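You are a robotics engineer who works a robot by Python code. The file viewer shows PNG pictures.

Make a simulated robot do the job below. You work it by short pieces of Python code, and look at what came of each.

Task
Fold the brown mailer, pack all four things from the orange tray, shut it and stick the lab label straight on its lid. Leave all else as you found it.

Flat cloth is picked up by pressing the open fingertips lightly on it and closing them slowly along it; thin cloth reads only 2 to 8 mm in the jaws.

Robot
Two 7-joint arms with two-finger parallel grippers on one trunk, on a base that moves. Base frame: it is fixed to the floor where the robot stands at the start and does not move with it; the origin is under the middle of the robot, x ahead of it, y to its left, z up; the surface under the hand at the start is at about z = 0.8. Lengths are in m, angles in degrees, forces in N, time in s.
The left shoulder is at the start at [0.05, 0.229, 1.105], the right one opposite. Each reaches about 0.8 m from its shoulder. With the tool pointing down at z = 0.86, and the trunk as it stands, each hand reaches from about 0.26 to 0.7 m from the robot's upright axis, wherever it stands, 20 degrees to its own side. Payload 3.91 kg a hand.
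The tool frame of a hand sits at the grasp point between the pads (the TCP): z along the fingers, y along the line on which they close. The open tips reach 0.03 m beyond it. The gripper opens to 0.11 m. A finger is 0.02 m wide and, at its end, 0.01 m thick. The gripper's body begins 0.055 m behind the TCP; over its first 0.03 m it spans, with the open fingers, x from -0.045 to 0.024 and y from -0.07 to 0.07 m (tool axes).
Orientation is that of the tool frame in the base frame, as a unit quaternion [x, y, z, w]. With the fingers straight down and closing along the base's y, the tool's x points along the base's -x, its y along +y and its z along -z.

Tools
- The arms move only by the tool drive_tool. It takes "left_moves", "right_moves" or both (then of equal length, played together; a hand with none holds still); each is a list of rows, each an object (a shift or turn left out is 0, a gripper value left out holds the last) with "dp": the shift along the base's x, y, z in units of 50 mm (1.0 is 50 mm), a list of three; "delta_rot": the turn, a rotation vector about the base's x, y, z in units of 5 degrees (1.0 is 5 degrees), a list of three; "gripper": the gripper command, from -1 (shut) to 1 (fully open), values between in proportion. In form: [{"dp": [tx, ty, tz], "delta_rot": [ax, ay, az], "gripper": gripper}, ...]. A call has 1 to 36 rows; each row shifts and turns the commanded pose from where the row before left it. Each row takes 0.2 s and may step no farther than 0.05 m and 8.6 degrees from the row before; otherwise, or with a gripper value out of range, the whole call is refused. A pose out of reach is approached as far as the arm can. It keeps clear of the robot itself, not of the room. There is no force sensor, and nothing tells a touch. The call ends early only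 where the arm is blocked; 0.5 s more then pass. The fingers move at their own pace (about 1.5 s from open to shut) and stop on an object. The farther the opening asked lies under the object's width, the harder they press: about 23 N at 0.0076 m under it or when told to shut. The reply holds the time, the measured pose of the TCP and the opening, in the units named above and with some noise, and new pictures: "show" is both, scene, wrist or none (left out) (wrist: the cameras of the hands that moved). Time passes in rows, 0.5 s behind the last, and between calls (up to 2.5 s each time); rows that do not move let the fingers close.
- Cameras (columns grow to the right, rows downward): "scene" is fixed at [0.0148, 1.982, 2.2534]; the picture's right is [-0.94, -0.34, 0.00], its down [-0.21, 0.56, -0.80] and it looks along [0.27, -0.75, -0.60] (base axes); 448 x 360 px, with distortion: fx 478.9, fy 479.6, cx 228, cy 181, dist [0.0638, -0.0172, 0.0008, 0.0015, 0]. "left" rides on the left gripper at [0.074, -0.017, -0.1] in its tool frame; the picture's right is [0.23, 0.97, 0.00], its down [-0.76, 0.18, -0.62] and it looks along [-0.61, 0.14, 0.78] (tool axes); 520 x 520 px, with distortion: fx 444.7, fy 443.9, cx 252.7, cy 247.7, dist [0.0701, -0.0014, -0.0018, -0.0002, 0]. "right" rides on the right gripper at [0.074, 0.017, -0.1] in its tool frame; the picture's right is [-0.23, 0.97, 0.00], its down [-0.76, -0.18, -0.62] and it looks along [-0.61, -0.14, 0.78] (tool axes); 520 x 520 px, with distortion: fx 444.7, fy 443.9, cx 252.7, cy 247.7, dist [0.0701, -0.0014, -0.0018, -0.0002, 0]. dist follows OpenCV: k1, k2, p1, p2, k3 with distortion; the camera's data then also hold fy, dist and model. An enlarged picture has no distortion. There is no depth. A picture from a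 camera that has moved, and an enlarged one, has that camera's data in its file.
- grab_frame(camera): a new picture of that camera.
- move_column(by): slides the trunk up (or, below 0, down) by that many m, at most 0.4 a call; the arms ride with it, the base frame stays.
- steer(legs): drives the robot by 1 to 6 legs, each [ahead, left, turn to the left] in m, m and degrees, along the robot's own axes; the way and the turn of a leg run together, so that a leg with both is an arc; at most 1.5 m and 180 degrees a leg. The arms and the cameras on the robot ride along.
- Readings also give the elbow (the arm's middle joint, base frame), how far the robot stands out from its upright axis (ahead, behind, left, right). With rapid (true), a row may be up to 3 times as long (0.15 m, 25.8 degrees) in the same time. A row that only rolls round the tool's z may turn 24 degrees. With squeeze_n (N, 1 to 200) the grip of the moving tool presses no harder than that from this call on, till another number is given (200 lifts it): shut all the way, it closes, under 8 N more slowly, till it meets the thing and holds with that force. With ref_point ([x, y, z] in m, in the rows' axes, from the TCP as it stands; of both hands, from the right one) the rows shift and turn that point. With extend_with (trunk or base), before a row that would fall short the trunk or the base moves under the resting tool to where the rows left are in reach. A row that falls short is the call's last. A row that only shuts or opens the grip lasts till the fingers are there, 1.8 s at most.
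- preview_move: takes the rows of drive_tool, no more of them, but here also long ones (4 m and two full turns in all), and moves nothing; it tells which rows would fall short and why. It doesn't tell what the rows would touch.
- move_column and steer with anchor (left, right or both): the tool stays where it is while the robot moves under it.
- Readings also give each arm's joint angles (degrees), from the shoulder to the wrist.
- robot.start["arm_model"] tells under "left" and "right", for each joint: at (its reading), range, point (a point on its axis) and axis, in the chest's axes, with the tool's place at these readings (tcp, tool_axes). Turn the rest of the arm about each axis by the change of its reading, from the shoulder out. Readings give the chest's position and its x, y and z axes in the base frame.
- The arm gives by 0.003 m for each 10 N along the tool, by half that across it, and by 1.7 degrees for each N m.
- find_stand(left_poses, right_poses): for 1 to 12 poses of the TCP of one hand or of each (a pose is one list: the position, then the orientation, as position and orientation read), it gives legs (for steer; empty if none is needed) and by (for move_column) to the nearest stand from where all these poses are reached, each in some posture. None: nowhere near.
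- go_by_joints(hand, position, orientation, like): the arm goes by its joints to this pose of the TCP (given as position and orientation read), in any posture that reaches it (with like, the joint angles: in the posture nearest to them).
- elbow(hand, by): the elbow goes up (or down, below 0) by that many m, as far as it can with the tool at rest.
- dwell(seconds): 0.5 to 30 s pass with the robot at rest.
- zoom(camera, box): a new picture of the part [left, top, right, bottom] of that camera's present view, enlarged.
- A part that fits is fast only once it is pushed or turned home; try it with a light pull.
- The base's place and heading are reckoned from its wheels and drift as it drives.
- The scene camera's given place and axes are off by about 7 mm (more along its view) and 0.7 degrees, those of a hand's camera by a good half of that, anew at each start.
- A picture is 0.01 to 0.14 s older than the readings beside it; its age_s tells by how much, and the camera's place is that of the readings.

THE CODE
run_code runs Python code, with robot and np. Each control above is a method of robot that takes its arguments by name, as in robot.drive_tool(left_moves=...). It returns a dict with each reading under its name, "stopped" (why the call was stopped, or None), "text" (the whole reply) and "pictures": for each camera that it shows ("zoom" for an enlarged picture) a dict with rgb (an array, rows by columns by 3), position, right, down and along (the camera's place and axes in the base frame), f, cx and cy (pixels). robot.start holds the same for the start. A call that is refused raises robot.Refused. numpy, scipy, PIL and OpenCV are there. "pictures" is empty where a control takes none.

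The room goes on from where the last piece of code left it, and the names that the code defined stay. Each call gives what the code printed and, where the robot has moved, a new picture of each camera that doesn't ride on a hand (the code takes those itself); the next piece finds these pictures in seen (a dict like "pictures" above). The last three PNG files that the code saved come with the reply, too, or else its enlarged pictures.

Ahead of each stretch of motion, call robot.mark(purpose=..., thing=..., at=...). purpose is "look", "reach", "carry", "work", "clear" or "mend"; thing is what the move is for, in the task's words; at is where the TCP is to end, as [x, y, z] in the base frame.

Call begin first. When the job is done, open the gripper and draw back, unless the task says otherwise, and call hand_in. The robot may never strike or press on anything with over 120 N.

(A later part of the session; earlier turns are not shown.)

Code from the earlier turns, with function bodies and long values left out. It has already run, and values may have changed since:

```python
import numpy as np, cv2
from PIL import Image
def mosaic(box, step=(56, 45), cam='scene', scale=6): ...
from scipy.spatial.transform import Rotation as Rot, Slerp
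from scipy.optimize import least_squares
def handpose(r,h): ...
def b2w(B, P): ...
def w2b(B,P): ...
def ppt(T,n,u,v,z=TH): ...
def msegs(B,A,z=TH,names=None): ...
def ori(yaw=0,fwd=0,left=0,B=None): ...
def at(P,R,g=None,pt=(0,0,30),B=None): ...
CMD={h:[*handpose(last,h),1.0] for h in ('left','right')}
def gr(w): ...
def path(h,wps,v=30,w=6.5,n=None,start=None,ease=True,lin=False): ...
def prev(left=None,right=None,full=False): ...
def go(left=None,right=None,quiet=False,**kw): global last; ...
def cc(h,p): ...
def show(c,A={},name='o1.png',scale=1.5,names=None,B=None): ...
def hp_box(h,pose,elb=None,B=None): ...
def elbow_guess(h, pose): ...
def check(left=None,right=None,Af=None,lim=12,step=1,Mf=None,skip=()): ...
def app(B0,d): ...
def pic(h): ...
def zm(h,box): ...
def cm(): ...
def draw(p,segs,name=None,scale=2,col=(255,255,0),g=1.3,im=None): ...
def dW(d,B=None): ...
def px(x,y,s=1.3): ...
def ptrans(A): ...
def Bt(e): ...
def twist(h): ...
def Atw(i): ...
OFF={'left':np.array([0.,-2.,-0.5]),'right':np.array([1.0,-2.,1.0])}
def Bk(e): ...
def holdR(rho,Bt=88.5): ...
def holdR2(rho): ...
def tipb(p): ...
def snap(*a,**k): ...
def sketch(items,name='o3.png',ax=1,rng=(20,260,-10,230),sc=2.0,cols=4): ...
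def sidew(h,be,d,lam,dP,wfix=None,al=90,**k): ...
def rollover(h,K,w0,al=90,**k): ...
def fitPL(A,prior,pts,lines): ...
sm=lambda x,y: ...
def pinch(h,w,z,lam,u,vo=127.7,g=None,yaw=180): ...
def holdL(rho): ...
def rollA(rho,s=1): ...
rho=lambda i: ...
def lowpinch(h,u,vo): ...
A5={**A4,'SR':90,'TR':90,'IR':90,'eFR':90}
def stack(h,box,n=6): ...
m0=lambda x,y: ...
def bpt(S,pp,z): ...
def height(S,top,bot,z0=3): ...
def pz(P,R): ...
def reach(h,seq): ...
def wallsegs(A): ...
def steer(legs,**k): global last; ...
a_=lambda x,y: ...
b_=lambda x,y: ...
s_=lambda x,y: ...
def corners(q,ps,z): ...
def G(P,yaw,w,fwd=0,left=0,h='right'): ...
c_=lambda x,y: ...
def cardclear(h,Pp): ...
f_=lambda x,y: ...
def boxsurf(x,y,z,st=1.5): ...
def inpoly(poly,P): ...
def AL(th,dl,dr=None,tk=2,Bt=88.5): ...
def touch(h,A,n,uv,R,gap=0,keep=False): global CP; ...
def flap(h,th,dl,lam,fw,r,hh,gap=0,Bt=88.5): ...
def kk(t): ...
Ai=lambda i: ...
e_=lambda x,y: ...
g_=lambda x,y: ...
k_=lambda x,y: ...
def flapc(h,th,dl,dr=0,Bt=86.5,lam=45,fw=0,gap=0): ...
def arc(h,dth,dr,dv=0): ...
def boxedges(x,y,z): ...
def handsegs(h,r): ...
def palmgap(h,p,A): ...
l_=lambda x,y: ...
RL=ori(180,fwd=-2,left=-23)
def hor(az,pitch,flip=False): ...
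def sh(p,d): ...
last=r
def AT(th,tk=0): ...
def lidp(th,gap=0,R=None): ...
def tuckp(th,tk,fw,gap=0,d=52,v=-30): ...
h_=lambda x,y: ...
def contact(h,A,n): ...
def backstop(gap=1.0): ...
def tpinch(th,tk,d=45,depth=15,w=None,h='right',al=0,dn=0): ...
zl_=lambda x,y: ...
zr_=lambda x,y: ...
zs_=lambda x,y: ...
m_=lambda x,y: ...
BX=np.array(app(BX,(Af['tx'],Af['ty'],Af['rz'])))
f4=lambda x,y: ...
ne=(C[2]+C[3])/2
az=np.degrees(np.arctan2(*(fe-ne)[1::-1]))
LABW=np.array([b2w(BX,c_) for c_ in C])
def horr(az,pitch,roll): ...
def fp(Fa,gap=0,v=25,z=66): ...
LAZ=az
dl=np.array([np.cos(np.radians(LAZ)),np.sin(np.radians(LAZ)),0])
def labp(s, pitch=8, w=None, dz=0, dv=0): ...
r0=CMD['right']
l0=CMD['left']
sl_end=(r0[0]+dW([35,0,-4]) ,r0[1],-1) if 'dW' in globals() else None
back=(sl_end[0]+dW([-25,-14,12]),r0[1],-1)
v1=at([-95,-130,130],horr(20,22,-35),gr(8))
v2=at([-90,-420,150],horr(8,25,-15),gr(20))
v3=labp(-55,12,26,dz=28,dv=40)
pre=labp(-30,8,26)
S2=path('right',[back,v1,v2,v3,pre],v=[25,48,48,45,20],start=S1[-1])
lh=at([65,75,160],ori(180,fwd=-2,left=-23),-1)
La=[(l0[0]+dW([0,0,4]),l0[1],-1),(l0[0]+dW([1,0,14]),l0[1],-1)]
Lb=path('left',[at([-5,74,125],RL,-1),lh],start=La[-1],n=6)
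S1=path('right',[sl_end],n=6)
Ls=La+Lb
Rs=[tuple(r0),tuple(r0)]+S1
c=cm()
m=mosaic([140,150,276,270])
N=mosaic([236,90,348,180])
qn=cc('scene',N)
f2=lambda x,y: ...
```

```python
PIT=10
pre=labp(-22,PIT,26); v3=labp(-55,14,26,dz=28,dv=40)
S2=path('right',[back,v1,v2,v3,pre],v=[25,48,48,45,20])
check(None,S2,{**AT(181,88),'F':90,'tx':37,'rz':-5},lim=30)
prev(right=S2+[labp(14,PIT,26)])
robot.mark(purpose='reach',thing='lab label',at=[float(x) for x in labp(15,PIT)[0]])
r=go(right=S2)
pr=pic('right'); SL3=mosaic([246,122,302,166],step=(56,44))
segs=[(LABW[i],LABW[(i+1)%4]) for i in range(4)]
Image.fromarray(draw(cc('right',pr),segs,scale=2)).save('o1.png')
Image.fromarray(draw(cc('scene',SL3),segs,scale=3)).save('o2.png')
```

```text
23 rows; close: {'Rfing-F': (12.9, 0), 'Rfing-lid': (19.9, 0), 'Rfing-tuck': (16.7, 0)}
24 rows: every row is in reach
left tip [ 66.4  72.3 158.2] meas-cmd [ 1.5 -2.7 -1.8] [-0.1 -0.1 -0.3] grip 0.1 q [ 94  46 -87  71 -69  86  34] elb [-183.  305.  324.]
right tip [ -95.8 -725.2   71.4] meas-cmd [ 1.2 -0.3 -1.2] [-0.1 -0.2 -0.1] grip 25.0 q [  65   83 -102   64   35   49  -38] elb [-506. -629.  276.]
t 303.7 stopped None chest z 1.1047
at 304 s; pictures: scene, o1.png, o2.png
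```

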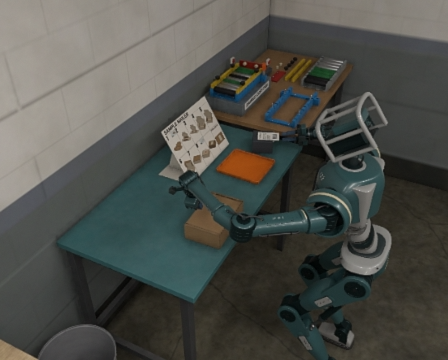

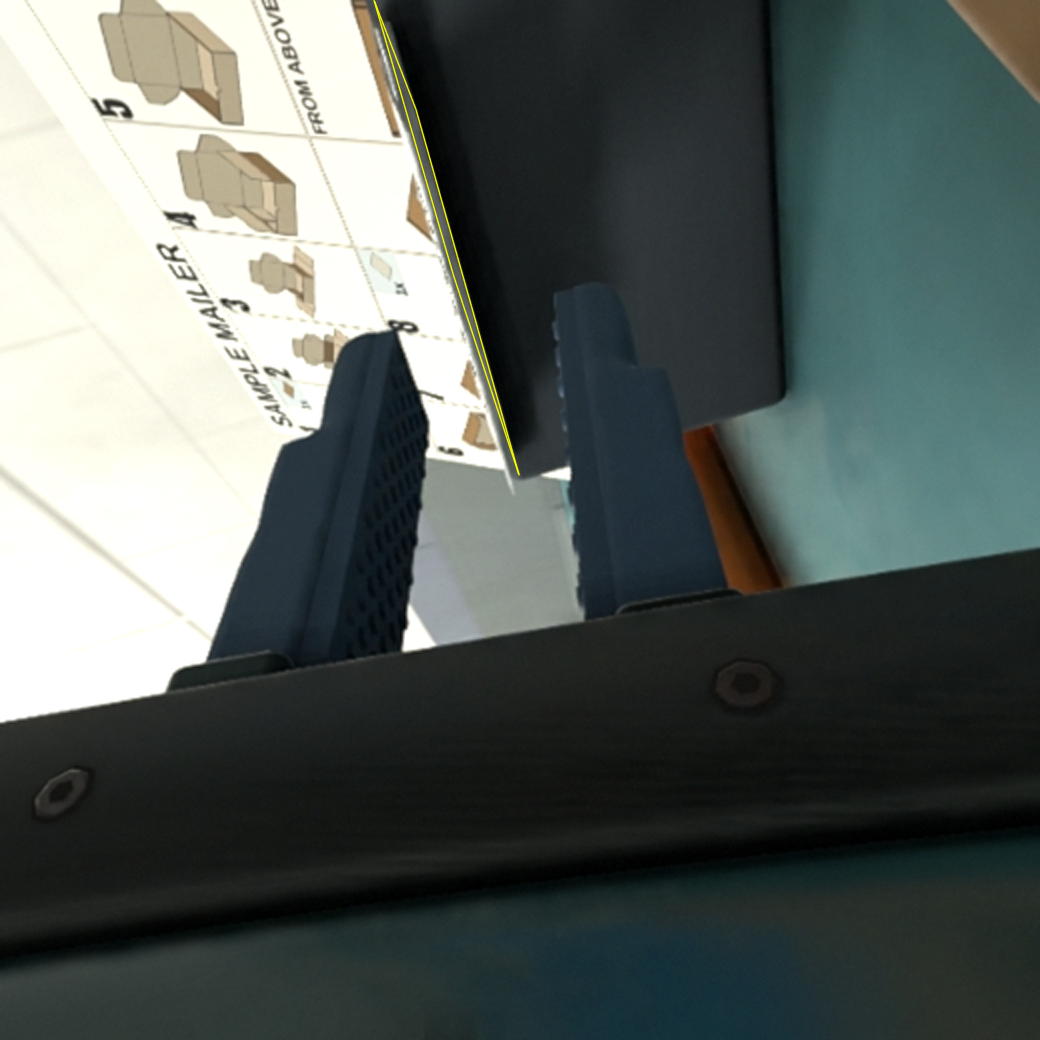

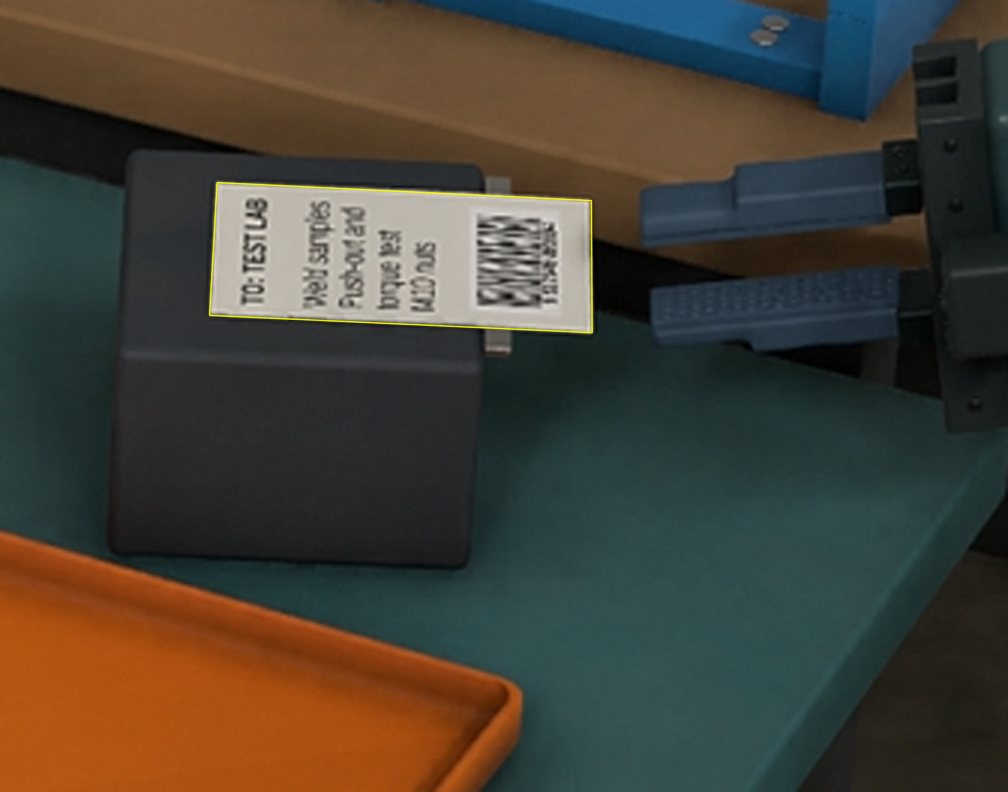

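```python
zr=zm('right',[150,0,330,270])
Image.fromarray(draw(cc('right',zr),[],scale=2,g=1.0)).save('o1.png')
P,R=handpose(last,'right'); w=last['right_grip_width']*1000
def fbox(P,R,w):
    S=[]
    for s in (-1,1):
        c4=[np.array([x,s*y,30.]) for x,y in [(-10,w/2),(10,w/2),(10,w/2+9.5),(-10,w/2+9.5)]]
        Wp=[P+R.apply(c_/1000) for c_ in c4]; S+=[(Wp[i],Wp[(i+1)%4]) for i in range(4)]
        for c_ in c4[:2]: S.append((P+R.apply(c_/1000),P+R.apply((c_-[0,0,70])/1000)))
    return S
zs=mosaic([270,128,300,150],step=(30,22))
Image.fromarray(draw(cc('scene',zs),segs+fbox(P,R,w),scale=6)).save('o2.png')
```

```text
at 304 s; pictures: o1.png, o2.png
```

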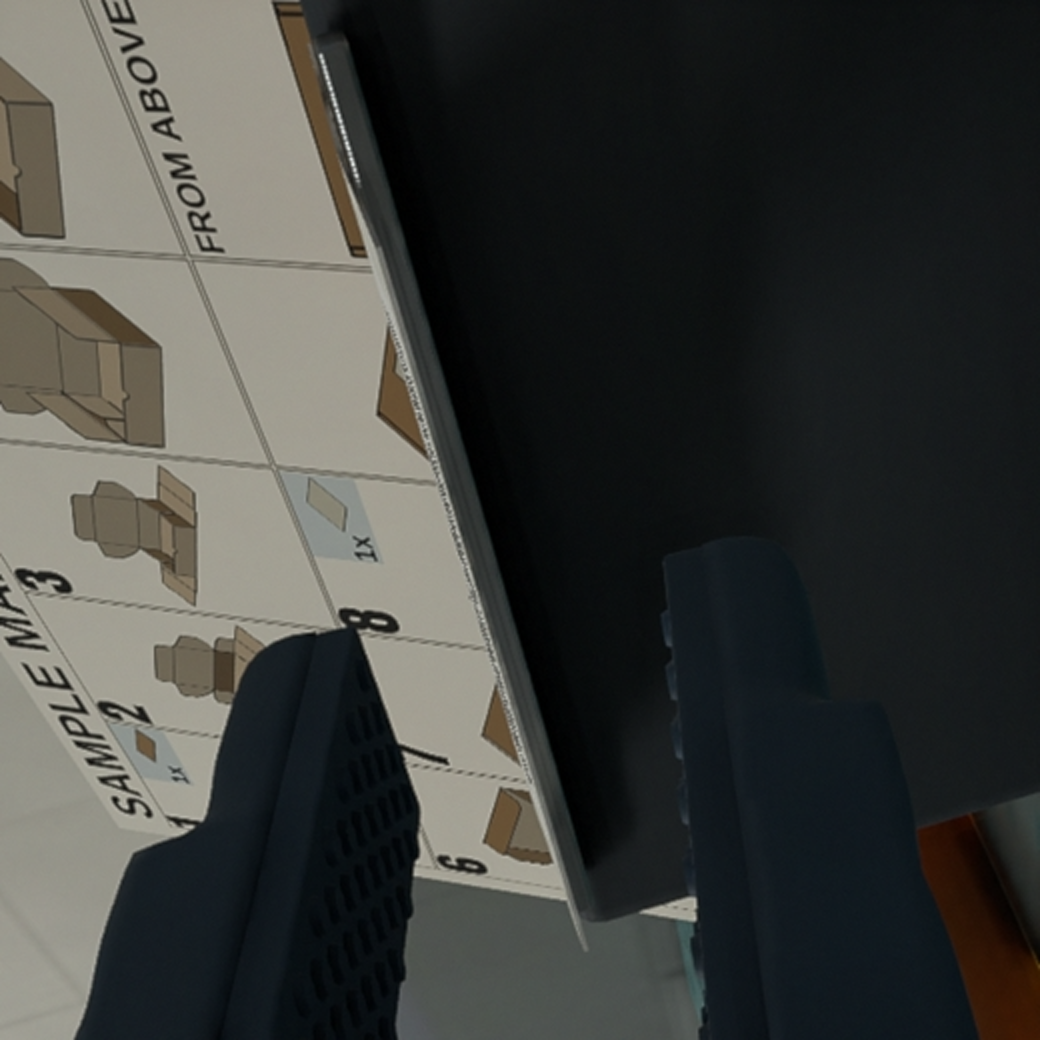

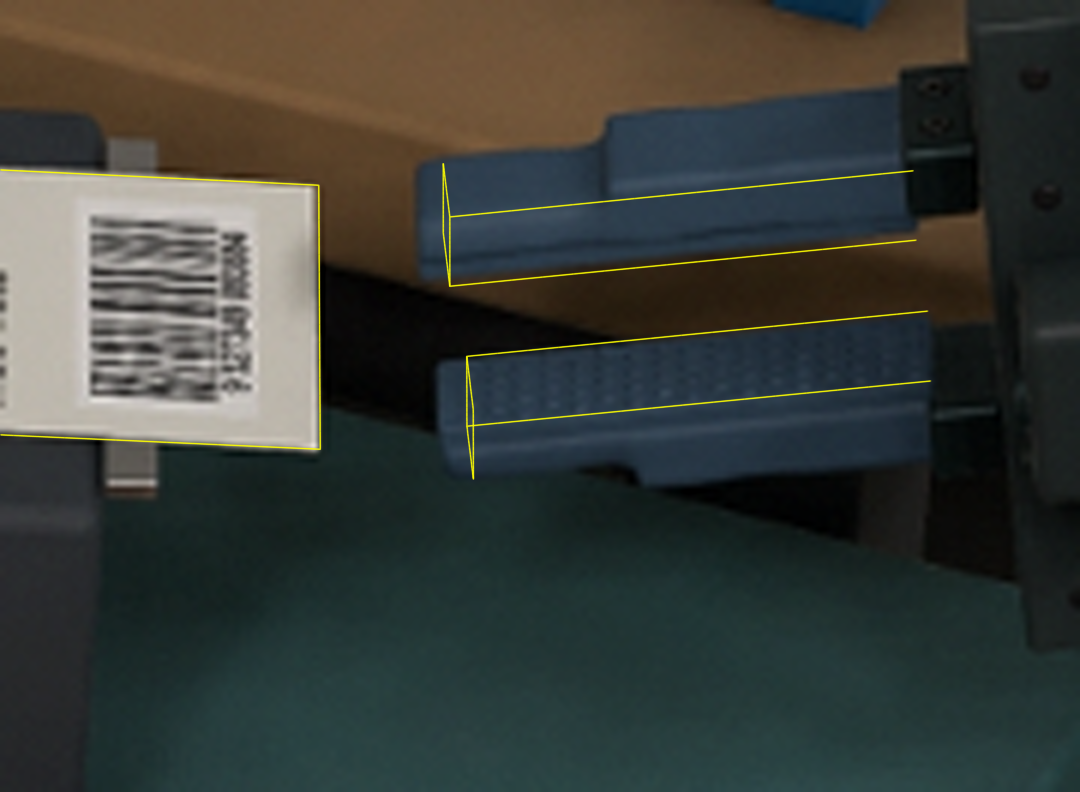

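```python
qr=cc('right',zr)
def ray(q,pp):
    d=((pp[0]-q['cx'])/q['f'])*q['right']+((pp[1]-q['cy'])/q.get('fy',q['f']))*q['down']+q['along']; o=w2b(BX,q['position']); return o,(w2b(BX,q['position']+d)-o)/1000
nl=np.array([-dl[1],dl[0],0])
for nm,pp,side in [('near left',(586,950),38),('near right',(385,310),-38),('peel right',(340,37),-48)]:
    o,d=ray(qr,f2(*pp))
    for dv in (0,3):
        t=(side+dv-(o-ne)@nl)/(d@nl); X=o+t*d; print(nm,dv,'s %.1f z %.1f'%((X-ne)@dl,X[2]))
```

```text
near left 0 s -7.0 z 74.2
near left 3 s -3.0 z 74.1
near right 0 s -27.4 z 75.4
near right 3 s -17.0 z 75.4
peel right 0 s 21.6 z 72.2
peel right 3 s 41.0 z 71.8
at 304 s; pictures: none, as the robot has not moved
```

```python
ne0=ne.copy(); ne=ne0-3.7*dl+3*nl; ne[2]=74.1
OFF['right']=np.array([-0.7,0,1.0])
GD=15
def peel(phi,up=0,pitch=None):
    Ll=114-GD; pt=np.interp(phi,[0,20,40],[PIT,20,36]) if pitch is None else pitch
    return at(ne+dl*(GD+Ll*(1-np.cos(np.radians(phi))))+[0,0,Ll*np.sin(np.radians(phi))+up]+OFF['right'],hor(LAZ,pt),-1)
g1=labp(GD,PIT,16,dz=-0.5)
Ra=path('right',[labp(-2,PIT,20,dz=0.5),g1],v=14)
gs=(g1[0],g1[1],-1)
P1=[peel(1.5),peel(5),peel(10),peel(15)]
prev(right=Ra+[gs]+P1+[peel(25),peel(35),peel(35,30)])
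robot.mark(purpose='reach',thing='lab label',at=[float(x) for x in g1[0]])
r=go(right=Ra+[gs])
p0=pic('right'); s0=mosaic([246,122,302,166],step=(56,44))
robot.mark(purpose='work',thing='peel the lab label off the dispenser',at=[float(x) for x in peel(35,30)[0]])
r=go(right=P1)
p1=pic('right'); s1=mosaic([246,122,302,166],step=(56,44))
Image.fromarray(np.hstack([draw(cc('right',p_),[],scale=1.5,g=1.0) for p_ in (p0,p1)])).save('o1.png')
Image.fromarray(np.hstack([draw(cc('scene',s_),segs,scale=2.4) for s_ in (s0,s1)])).save('o2.png')
```

```text
12 rows: every row is in reach
left tip [ 64.3  73.2 160.1] meas-cmd [-0.6 -1.7  0. ] [-0.2 -0.1 -0.3] grip 0.1 q [ 94  46 -87  71 -69  86  34] elb [-183.  305.  324.]
right tip [ -64.5 -713.6   78.6] meas-cmd [ 1.5 -0.1  3.6] [ 0.1 -0.8 -0.3] grip 0.2 q [  66   80 -101   63   34   45  -37] elb [-488. -629.  271.]
t 305.4 stopped None chest z 1.1048
left tip [ 64.8  73.  159.5] meas-cmd [-0.1 -2.  -0.5] [-0.1 -0.1 -0.3] grip 0.1 q [ 94  46 -87  70 -69  86  34] elb [-183.  305.  324.]
right tip [ -63.  -711.9  101.3] meas-cmd [-0.1  0.8  0.6] [-0.3 -0.  -0.3] grip 0.1 q [  77   84 -102   70   11   36  -17] elb [-509. -631.  284.]
t 306.5 stopped None chest z 1.104
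at 307 s; pictures: scene, o1.png, o2.png
```

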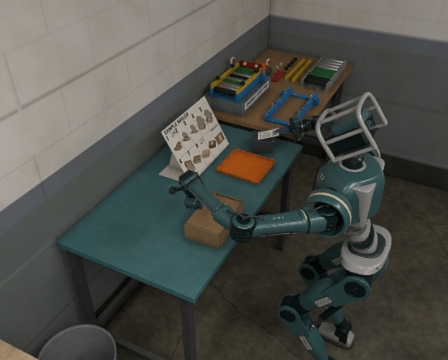

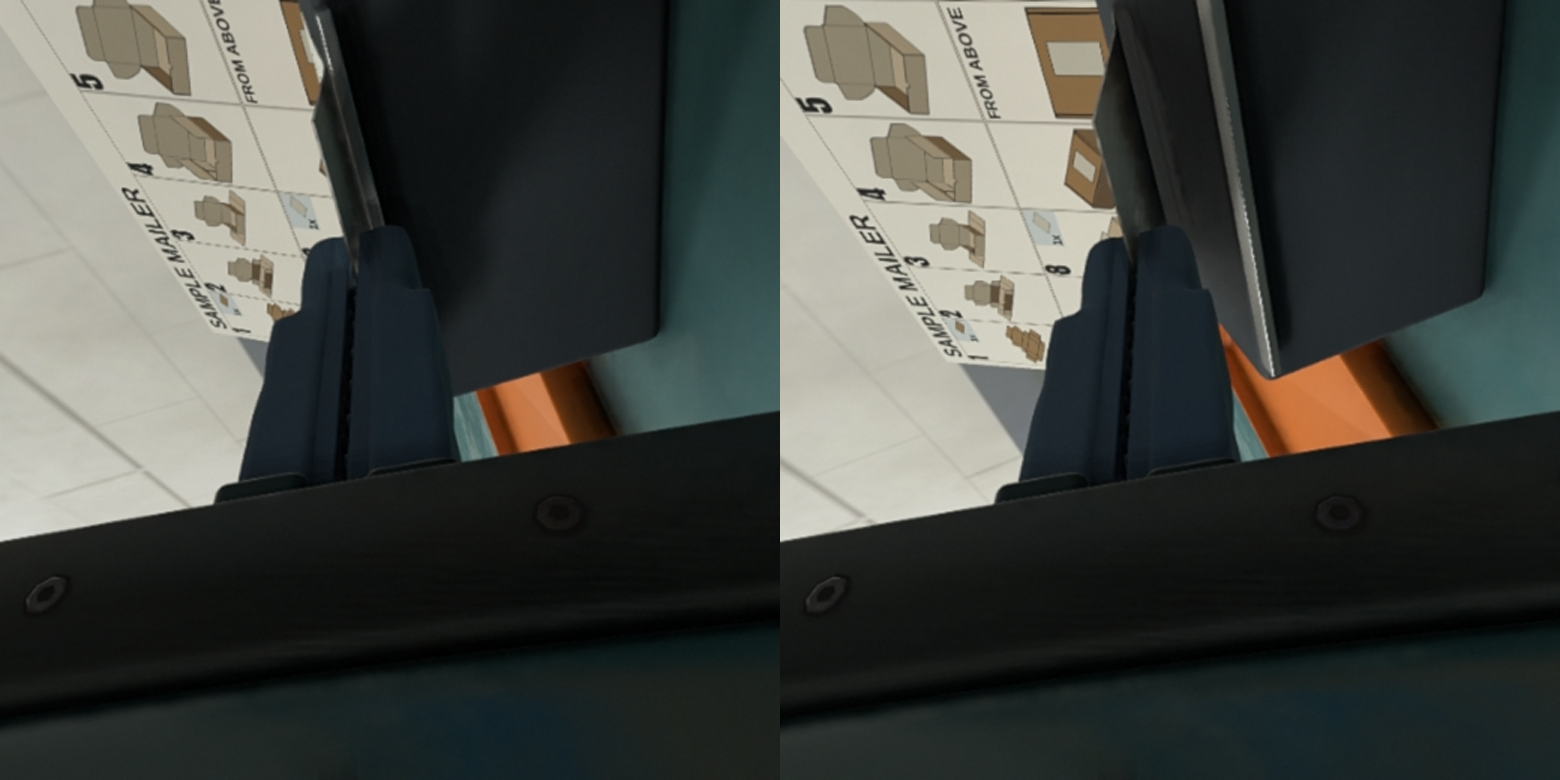

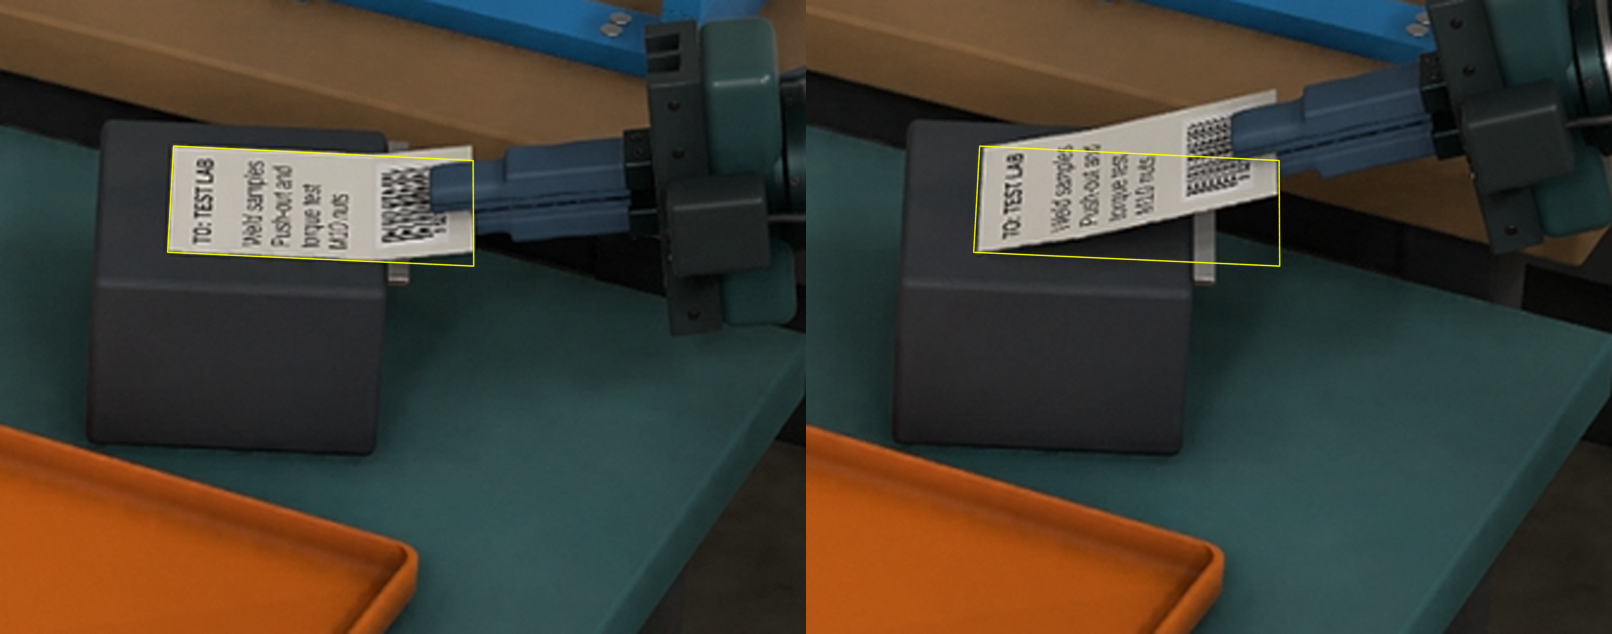

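```python
e1=peel(22,pitch=20); e2=peel(26,up=8,pitch=21); e3=at(ne+dl*20+nl*8+[0,0,75]+OFF['right'],hor(LAZ-1,20),-1); e4=at(ne+dl*16+nl*22+[0,0,90]+OFF['right'],hor(LAZ-2,18),-1)
P2=[peel(18,pitch=18.5),e1,e2,e3,e4]
print([tipb(p).round().tolist() for p in P2])
r=go(right=P2)
p1=pic('right'); s1=mosaic([246,106,302,162],step=(56,28))
Image.fromarray(np.hstack([draw(cc('right',p1),[],scale=1008/520,g=1.0),draw(cc('scene',s1),segs,scale=3)])).save('o1.png')
pl=pic('left'); m=mosaic([168,180,268,260],step=(50,40))
Image.fromarray(draw(cc('left',pl),[],scale=2)).save('o2.png')
Image.fromarray(draw(cc('scene',m),[],scale=2)).save('o3.png')
```

```text
[[-61.0, -712.0, 106.0], [-59.0, -712.0, 112.0], [-56.0, -711.0, 126.0], [-63.0, -704.0, 150.0], [-71.0, -692.0, 165.0]]
left tip [ 64.9  73.  159.4] meas-cmd [-0.  -2.  -0.6] [-0.1 -0.1 -0.3] grip 0.1 q [ 94  46 -87  70 -69  86  34] elb [-183.  305.  324.]
right tip [ -72.3 -692.9  166.6] meas-cmd [-1.8 -1.   1.6] [ 0.2  0.1 -0.3] grip 0.1 q [ 86  92 -99  83 -13  29   6] elb [-550. -630.  300.]
t 308.0 stopped None chest z 1.104
at 308 s; pictures: scene, o2.png, o3.png
```

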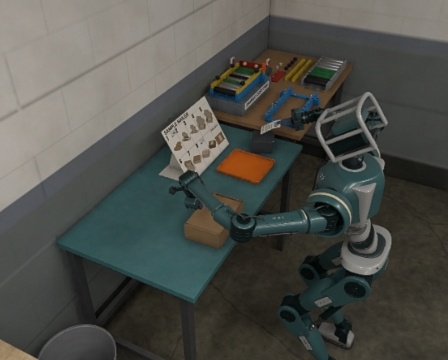

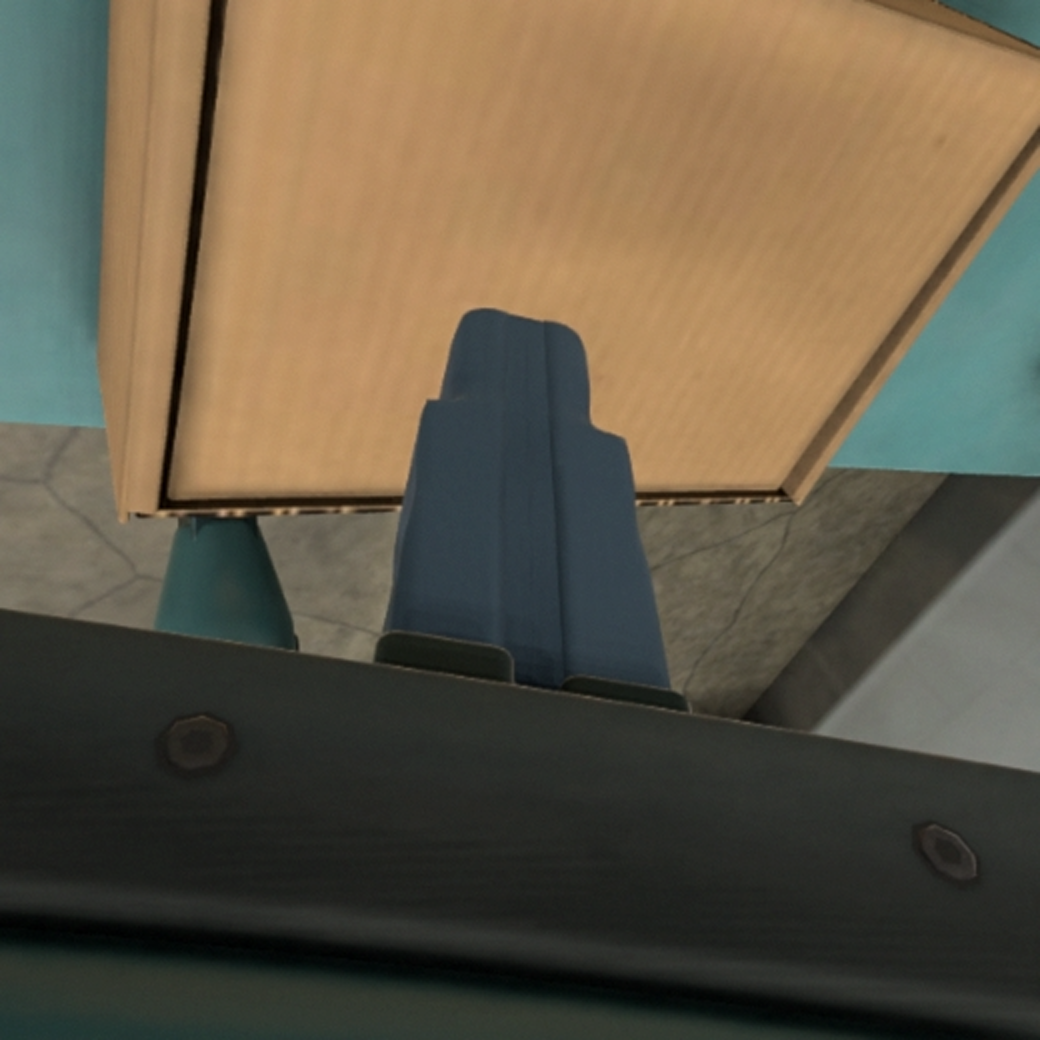

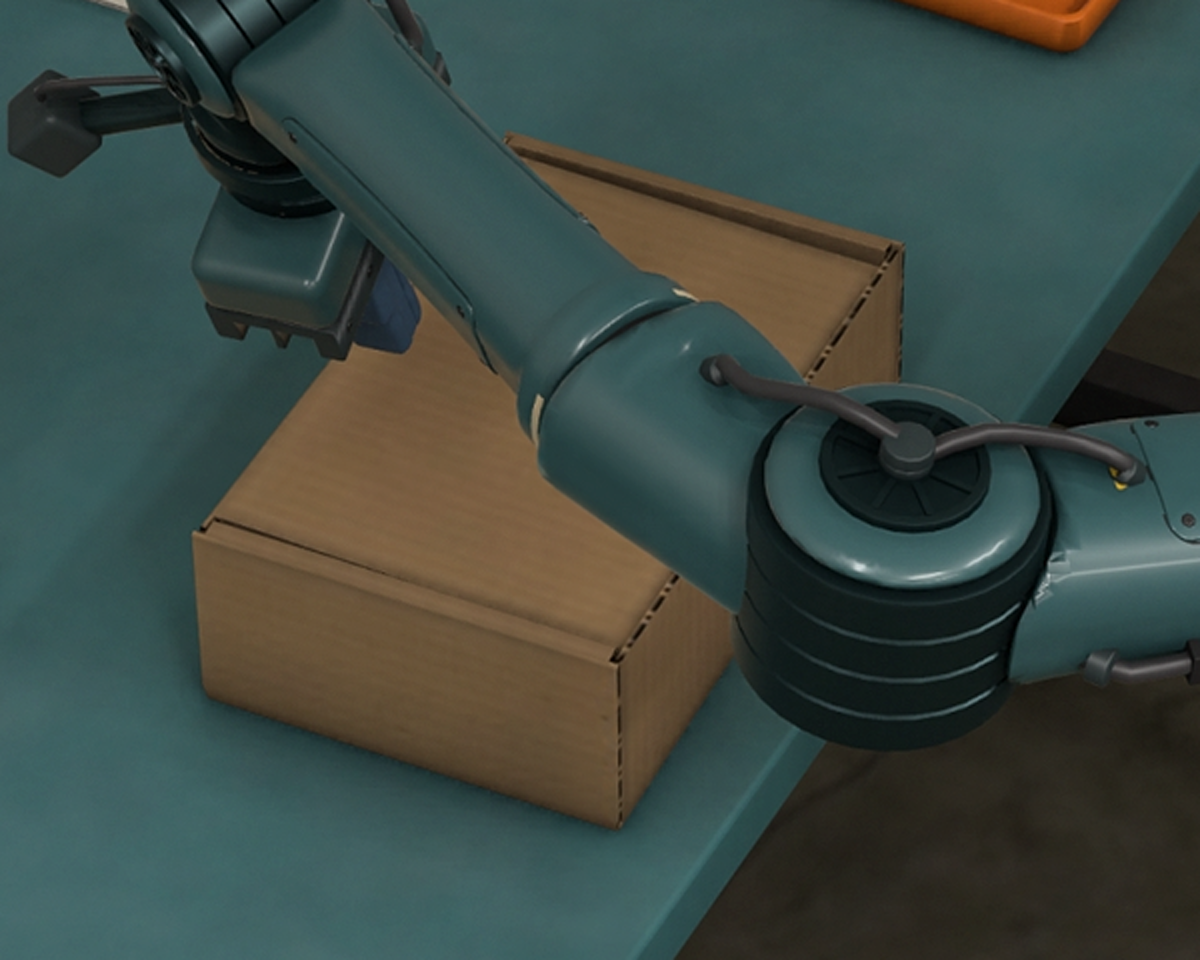

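```python
Image.fromarray(draw(cc('scene',s1),segs,scale=3)).save('o1.png')
pts=[('scene',m,'SL',83.7,125.6,0,f2(206,694)),('scene',m,'SL',-83.7,125.6,0,f2(617,828)),
     ('scene',m,'SL',83.7,204,0,f2(192,533)),('scene',m,'SL',-83.7,204,0,f2(616,664)),
     ('scene',m,'SR',-83.7,-204,0,f2(904,244)),('scene',m,'TR',79.7,-204,0,f2(514,133)),
     ('left',pl,'lid',321.1,114.9,0,f2(168,499)),('left',pl,'lid',321.1,-114.9,0,f2(782,490)),
     ('left',pl,'SL',-83.7,204,0,f2(119,522)),('left',pl,'SR',-83.7,-204,0,f2(800,505))]
lines=[('left',pl,'lid',(160.8,114.9,0),(321.1,114.9,0),[f2(228,5),f2(195,290)]),
       ('left',pl,'lid',(160.8,-114.9,0),(321.1,-114.9,0),[f2(1035,122),f2(900,317)]),
       ('left',pl,'lid',(160.8,114.9,0),(160.8,-114.9,0),[f2(880,3),f2(1035,58)]),
       ('left',pl,'SL',(83.7,125.6,0),(-83.7,125.6,0),[f2(108,10),f2(99,330)])]
Af=fitPL({**AT(181.5,88),'F':90,'tx':37,'rz':-5},{'tx':8,'ty':8,'rz':5,'lid':3,'B':3},pts,lines)
print(Af['lid']+Af['B'])
Image.fromarray(draw(cc('left',pl),msegs(BX,Af,z=0,names=['lid','F','TL','SL','SR','TR']),scale=2)).save('o2.png')
```

```text
{'tx': 33.3, 'ty': -5.3, 'rz': -5.3, 'lid': 90.9, 'B': 90.9} [-1.5 -0.9  1.7  0.3 -0.4 -0.9  1.1  1.2  0.6 -1.   0.1 -1.3  0.7  0.1 -2.  -0.2  0.7 -0.3 -0.2 -0.8 -0.5 -0.6  4.7  1.7  0.4  0.  -1.3 -0.8]
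181.8105242389438
at 308 s; pictures: o1.png, o2.png
```

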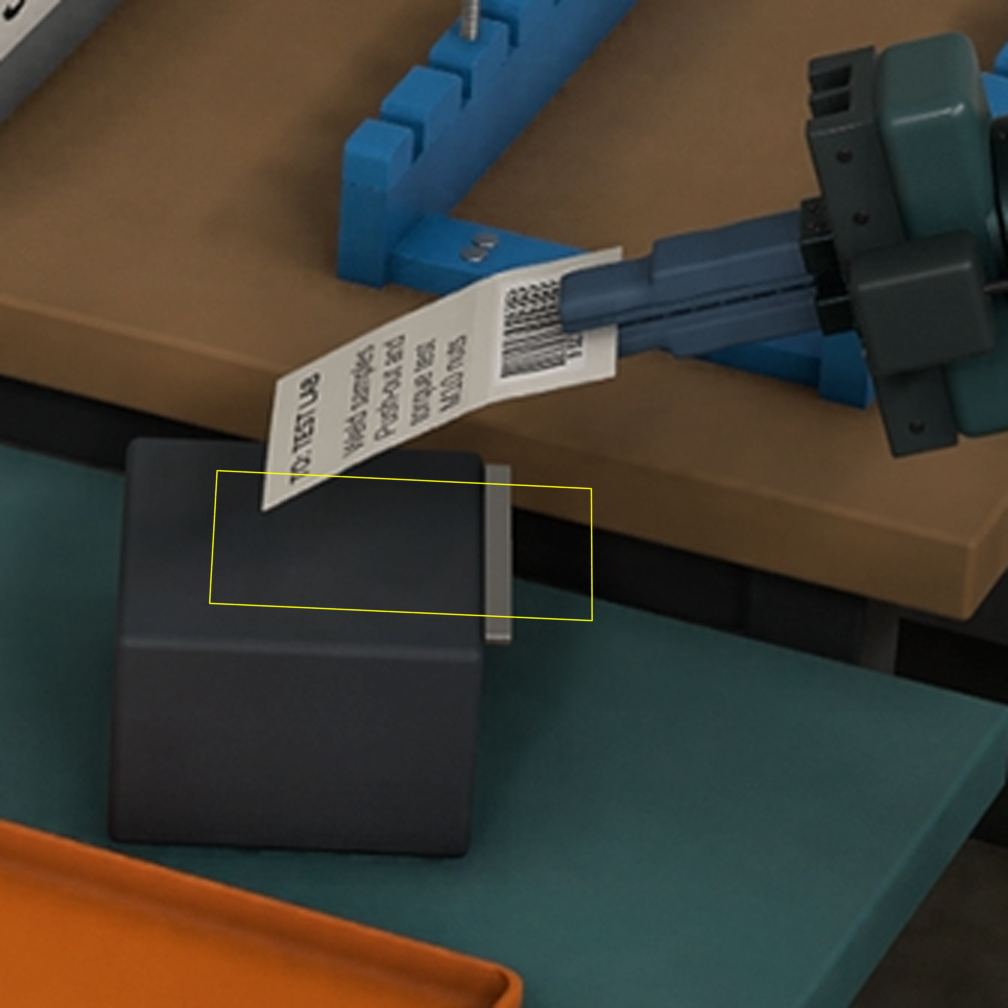

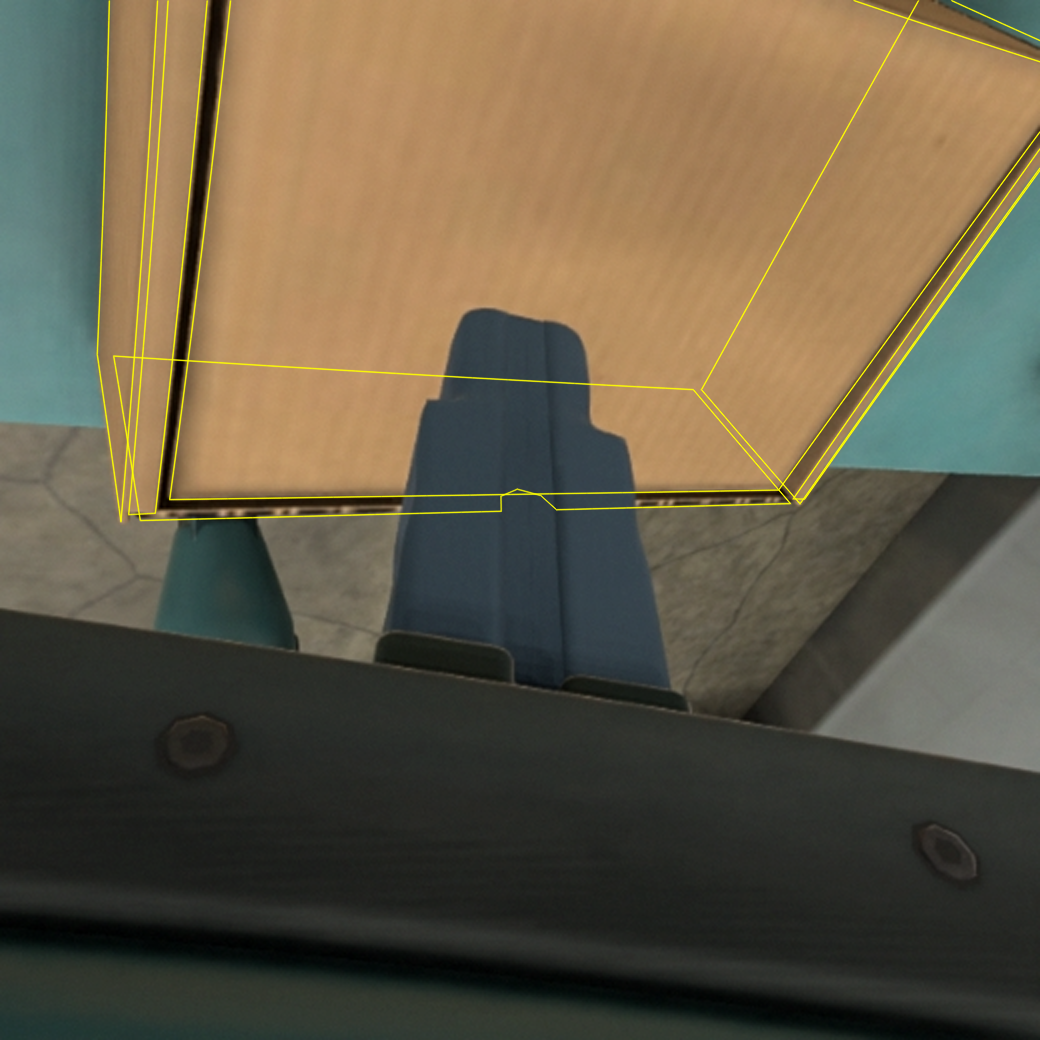

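```python
P,R=handpose(last,'right'); q1=cc('scene',s1); f3=lambda x,y:px(x,y,3)
def intool(q,pp,P,R,x):
    d=((pp[0]-q['cx'])/q['f'])*q['right']+((pp[1]-q['cy'])/q.get('fy',q['f']))*q['down']+q['along']
    o=R.inv().apply(q['position']-P)*1000; d=R.inv().apply(d); t=(x-o[0])/d[0]; return o+t*d
for nm,a,b in [('near',(614,375),(622,247)),('k1',(497,399),(500,274)),('k2',(378,450),(388,324)),('far',(262,511),(277,380))]:
    print(nm,intool(q1,f3(*a),P,R,-38).round(1),intool(q1,f3(*b),P,R,38).round(1))
print('fingertip',intool(q1,f3(562,318),P,R,-10).round(1))
BXo=BX.copy(); BX=np.array(app(BX,(Af['tx'],Af['ty'],Af['rz']))); BT=90.9; A5['F']=90; AC=AT(181.8,88); print(BX)
T=ptrans(AC); print([ppt(T,'lid',u,0,0).round(1) for u in (160.8,241,321.1)], tipb(CMD['right']).round(), tipb(CMD['left']).round())
```

```text
near [-38.   -0.9  17.5] [38.  -0.9 18.3]
k1 [-38.   -1.1  52.5] [38.  -0.7 55.8]
k2 [-38.    7.3  90.8] [38.   7.8 92.8]
far [-38.   19.3 129.6] [ 38.   18.5 130.5]
fingertip [-10.   -7.7  32.6]
[ 0.6025  0.471   0.8007 -5.1736]
[array([81.1,  0. , 81.4]), array([ 0.9,  0. , 78.9]), array([-79.1,   0. ,  76.4])] [ -40. -693.  165.] [ 24.  83. 160.]
at 308 s; pictures: none, as the robot has not moved
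```

```python
OFF['right']=np.array([0,-0.5,0.])
def lp(u,z,pitch=18,v=0,azz=0,w=None): return at(np.array([u,v,z])+OFF['right'],hor(azz,pitch),-1 if w is None else gr(w))
hv=lp(-29,138)
C1=path('right',[lp(-50,178,20,v=-520,azz=10),lp(-42,172,20,v=-200,azz=2),lp(-33,156,18,v=-35),hv],v=[42,46,36,14])
check(None,C1,AC,lim=40)
fin=[lp(-32,120),lp(-37,100),lp(-39,90)]
prev(right=C1+fin)
check(None,fin,AC,lim=25)
robot.mark(purpose='carry',thing='lab label',at=[float(x) for x in fin[-1][0]])
r=go(right=C1)
c=cm(); m=mosaic([168,180,268,260],step=(50,40))
tg=b2w(BX,[[58,38,80.7],[58,-38,80.7],[-56,-38,77.1],[-56,38,77.1]]); tsegs=[(tg[i],tg[(i+1)%4]) for i in range(4)]
Image.fromarray(np.hstack([draw(cc(h,c[h]),tsegs,scale=1.5) for h in c])).save('o1.png')
Image.fromarray(draw(cc('scene',m),tsegs,scale=2)).save('o2.png')
```

```text
20 rows; close: {}
23 rows: every row is in reach
3 rows; close: {'Rfing-F': (7.0, 2), 'Rfing-lid': (3.1, 2), 'Rfing-tuck': (10.3, 2)}
STOPPED time_s: 315.2
left_position: [0.6349, 0.5611, 0.9878]
left_orientation: [0.98, -0.002, -0.017, 0.2]
left_grip_width: 0.0001
left_joint angles: [100.8, 44.6, -89.0, 68.1, -65.5, 89.7, 34.1]
left_elbow: [0.3825, 0.7753, 1.1059]
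right_position: [0.527, 0.3558, 0.9806]
right_orientation: [-0.576, 0.599, -0.41, 0.375]
right_grip_width: 0.0001
right_joint angles: [80.6, 11.5, -83.2, 114.8, -165.0, 100.0, 173.6]
right_elbow: [0.3521, 0.0687, 1.012]
right joints allow a turn about the tool's z of: [0.0, -280.0]
trunk travel left (down, up): [-0.28, 0.223]
robot x, y, heading: [0.0404, 0.3909, -8.3]
stands out: [0.657, 0.295, 0.491, 0.329]
chest position: [0.0424, 0.3902, 1.0602]
chest axes: [[0.9892, -0.1466, 0.0], [0.1466, 0.9892, 0.0], [0.0, 0.0, 1.0]]
stopped in row 20 (right hand): the arm was blocked; the commanded pose is now the measured one
left tip [ 24.2  80.9 159.5] meas-cmd [ 0.1 -2.  -0.5] [-0.1 -0.1 -0.3] grip 0.1 q [101  45 -89  68 -66  90  34] elb [-247.  283.  305.]
right tip [ -37.1 -120.8  168.5] meas-cmd [  -7.3 -121.    32.7] [-1.4  4.4  2. ] grip 0.1 q [  81   12  -83  115 -165  100  174] elb [-213. -423.  211.]
t 315.2 stopped stopped in row 20 (right hand): the arm was blocked; the commanded pose is now the measured one chest z 1.0602
at 315 s; pictures: scene, o1.png, o2.png
```

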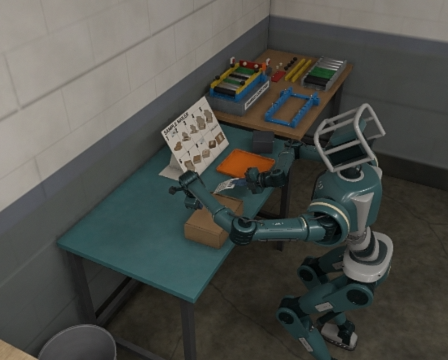

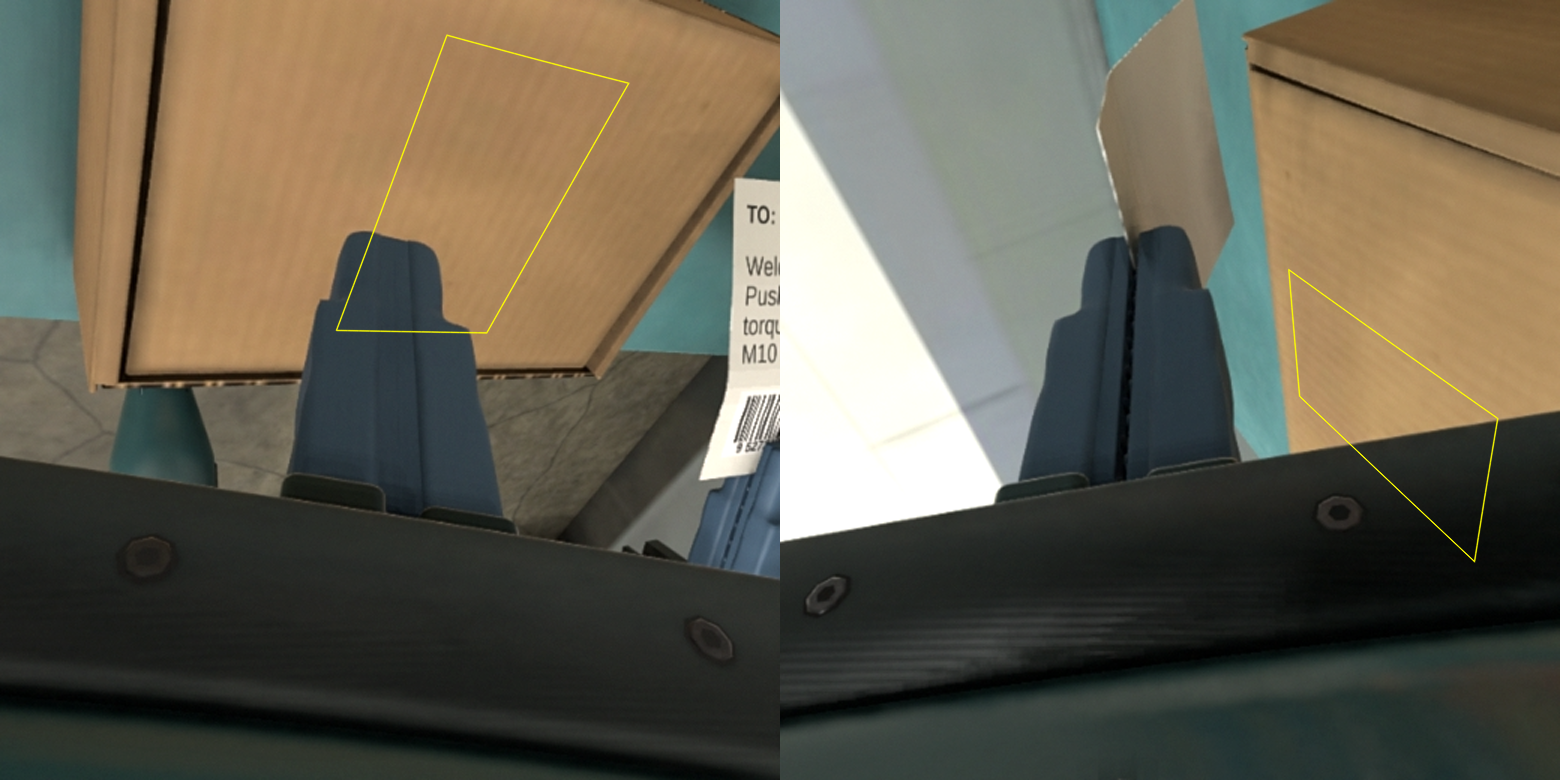

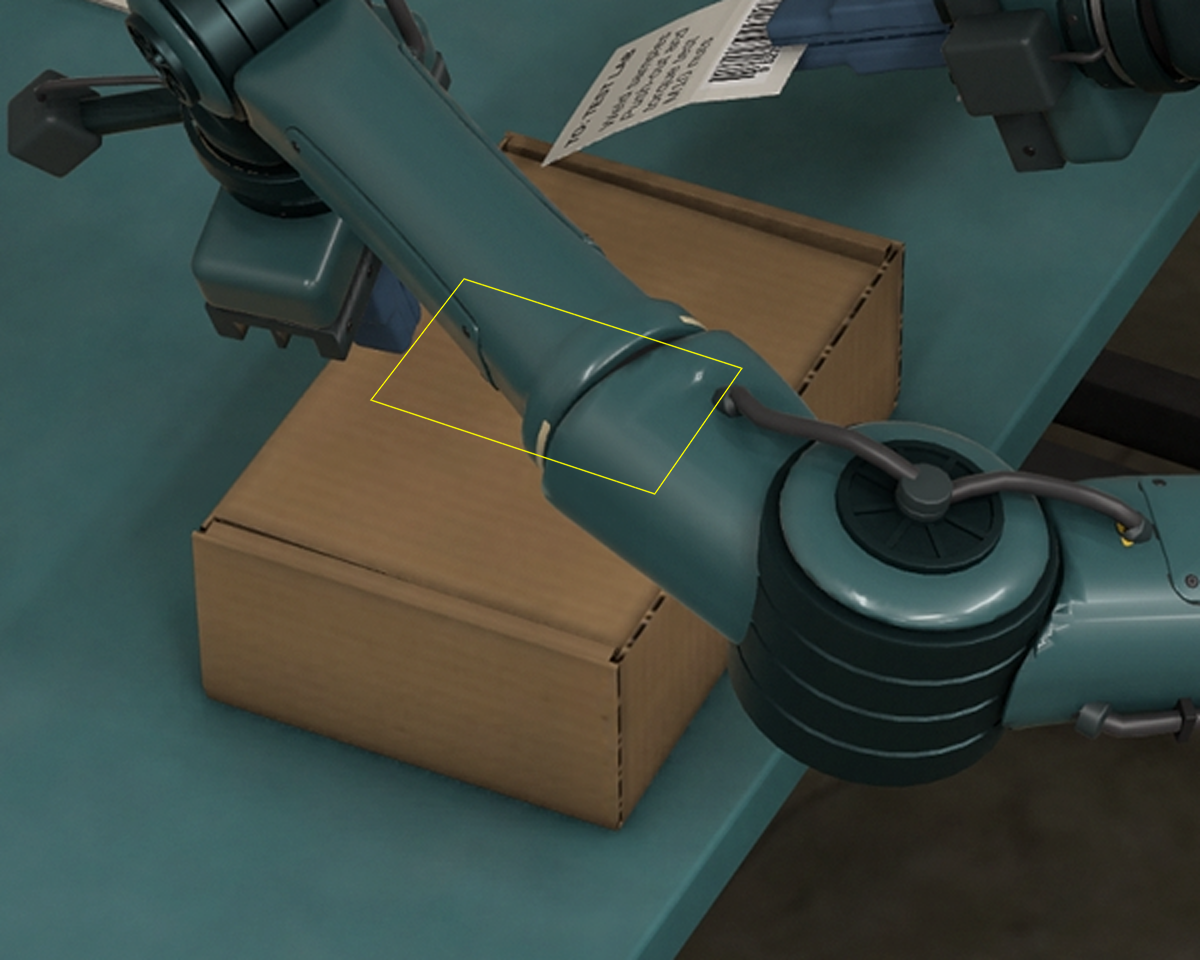

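```python
for h in ('left','right'):
    if h=='right':
        P,R=handpose(last,h); CMD[h]=[P,R,-1]
AM=robot.start['arm_model']
def FK(h,q,r=None):
    r=last if r is None else r; a=AM[h]; M=np.eye(4); pts=[]
    for i in range(7):
        pts.append((M@np.array([*a['point'][i],1]))[:3])
        Rm=Rot.from_rotvec(np.radians(q[i]-a['at'][i])*np.array(a['axis'][i])/np.linalg.norm(a['axis'][i])).as_matrix(); p=np.array(a['point'][i])
        Mi=np.eye(4); Mi[:3,:3]=Rm; Mi[:3,3]=p-Rm@p; M=M@Mi
    Cx=np.array(r['chest axes']).T; c0=np.array(r['chest position'])
    return c0+Cx@(M@np.array([*a['tcp'],1]))[:3], Rot.from_matrix(Cx@M[:3,:3]@np.array(a['tool_axes']).T), np.array([c0+Cx@p for p in pts])
qn=np.array(last['right_joint angles']); Pf,Rf,J=FK('right',qn); print((Pf-P)*1000,np.degrees((Rf*R.inv()).magnitude()),w2b(BX,J[3]).round(),w2b(BX,J[5]).round())
def IK(h,pose,q0,ez,r=None):
    def f(q):
        Pf,Rf,J=FK(h,q,r); return np.concatenate([(Pf-pose[0])*1000,np.degrees((Rf*pose[1].inv()).as_rotvec())*3,[(w2b(BX,J[3])[2]-ez)*0.2]])
    s=least_squares(f,q0); return s.x,np.abs(s.fun).max()
for nm,pose in [('now',CMD['right']),('hv',hv),('fin',fin[-1])]:
    for ez in (100,150,200,250,300,350,400):
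        q,e=IK('right',pose,qn,ez); print(nm,ez,q.round(),round(e,1))
```

```text
[0.889  0.9397 0.433 ] 0.1614744820557447 [-213. -422.  212.] [-240. -125.  253.]
now 100 [  57.    5.  -64.  115. -185.  102.  149.] 0.0
now 150 [  68.    9.  -73.  115. -175.  102.  161.] 0.0
now 200 [  78.   11.  -81.  115. -167.  101.  171.] 0.0
now 250 [  88.   12.  -90.  115. -159.   98.  181.] 0.0
now 300 [  98.   11.  -98.  115. -152.   94.  190.] 0.0
now 350 [ 108.    9. -107.  115. -146.   88.  199.] 0.0
now 400 [ 119.    5. -116.  115. -140.   81.  208.] 0.0
hv 100 [  56.  -14.  -72.   90. -199.   96.  158.] 0.0
hv 150 [  68.  -12.  -82.   90. -185.   98.  170.] 0.0
hv 200 [  79.  -11.  -90.   90. -173.   98.  181.] 0.0
hv 250 [  89.  -12.  -99.   90. -162.   96.  191.] 0.0
hv 300 [  99.  -14. -107.   90. -151.   92.  201.] 0.0
hv 350 [ 110.  -18. -115.   90. -140.   85.  210.] 0.0
hv 400 [ 123.  -25. -125.   90. -128.   75.  221.] 0.0
fin 100 [  57.  -12.  -82.   90. -196.   96.  168.] 0.0
fin 150 [  69.  -11.  -91.   90. -183.   98.  179.] 0.0
fin 200 [  79.  -12. -100.   90. -171.   97.  190.] 0.0
fin 250 [  89.  -14. -108.   90. -160.   95.  200.] 0.0
fin 300 [ 100.  -18. -116.   90. -149.   90.  210.] 0.0
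fin 350 [ 112.  -25. -125.   90. -137.   82.  221.] 0.0
fin 400 [ 132.  -40. -138.   90. -118.   63.  236.] 0.0
at 315 s; pictures: none, as the robot has not moved
```

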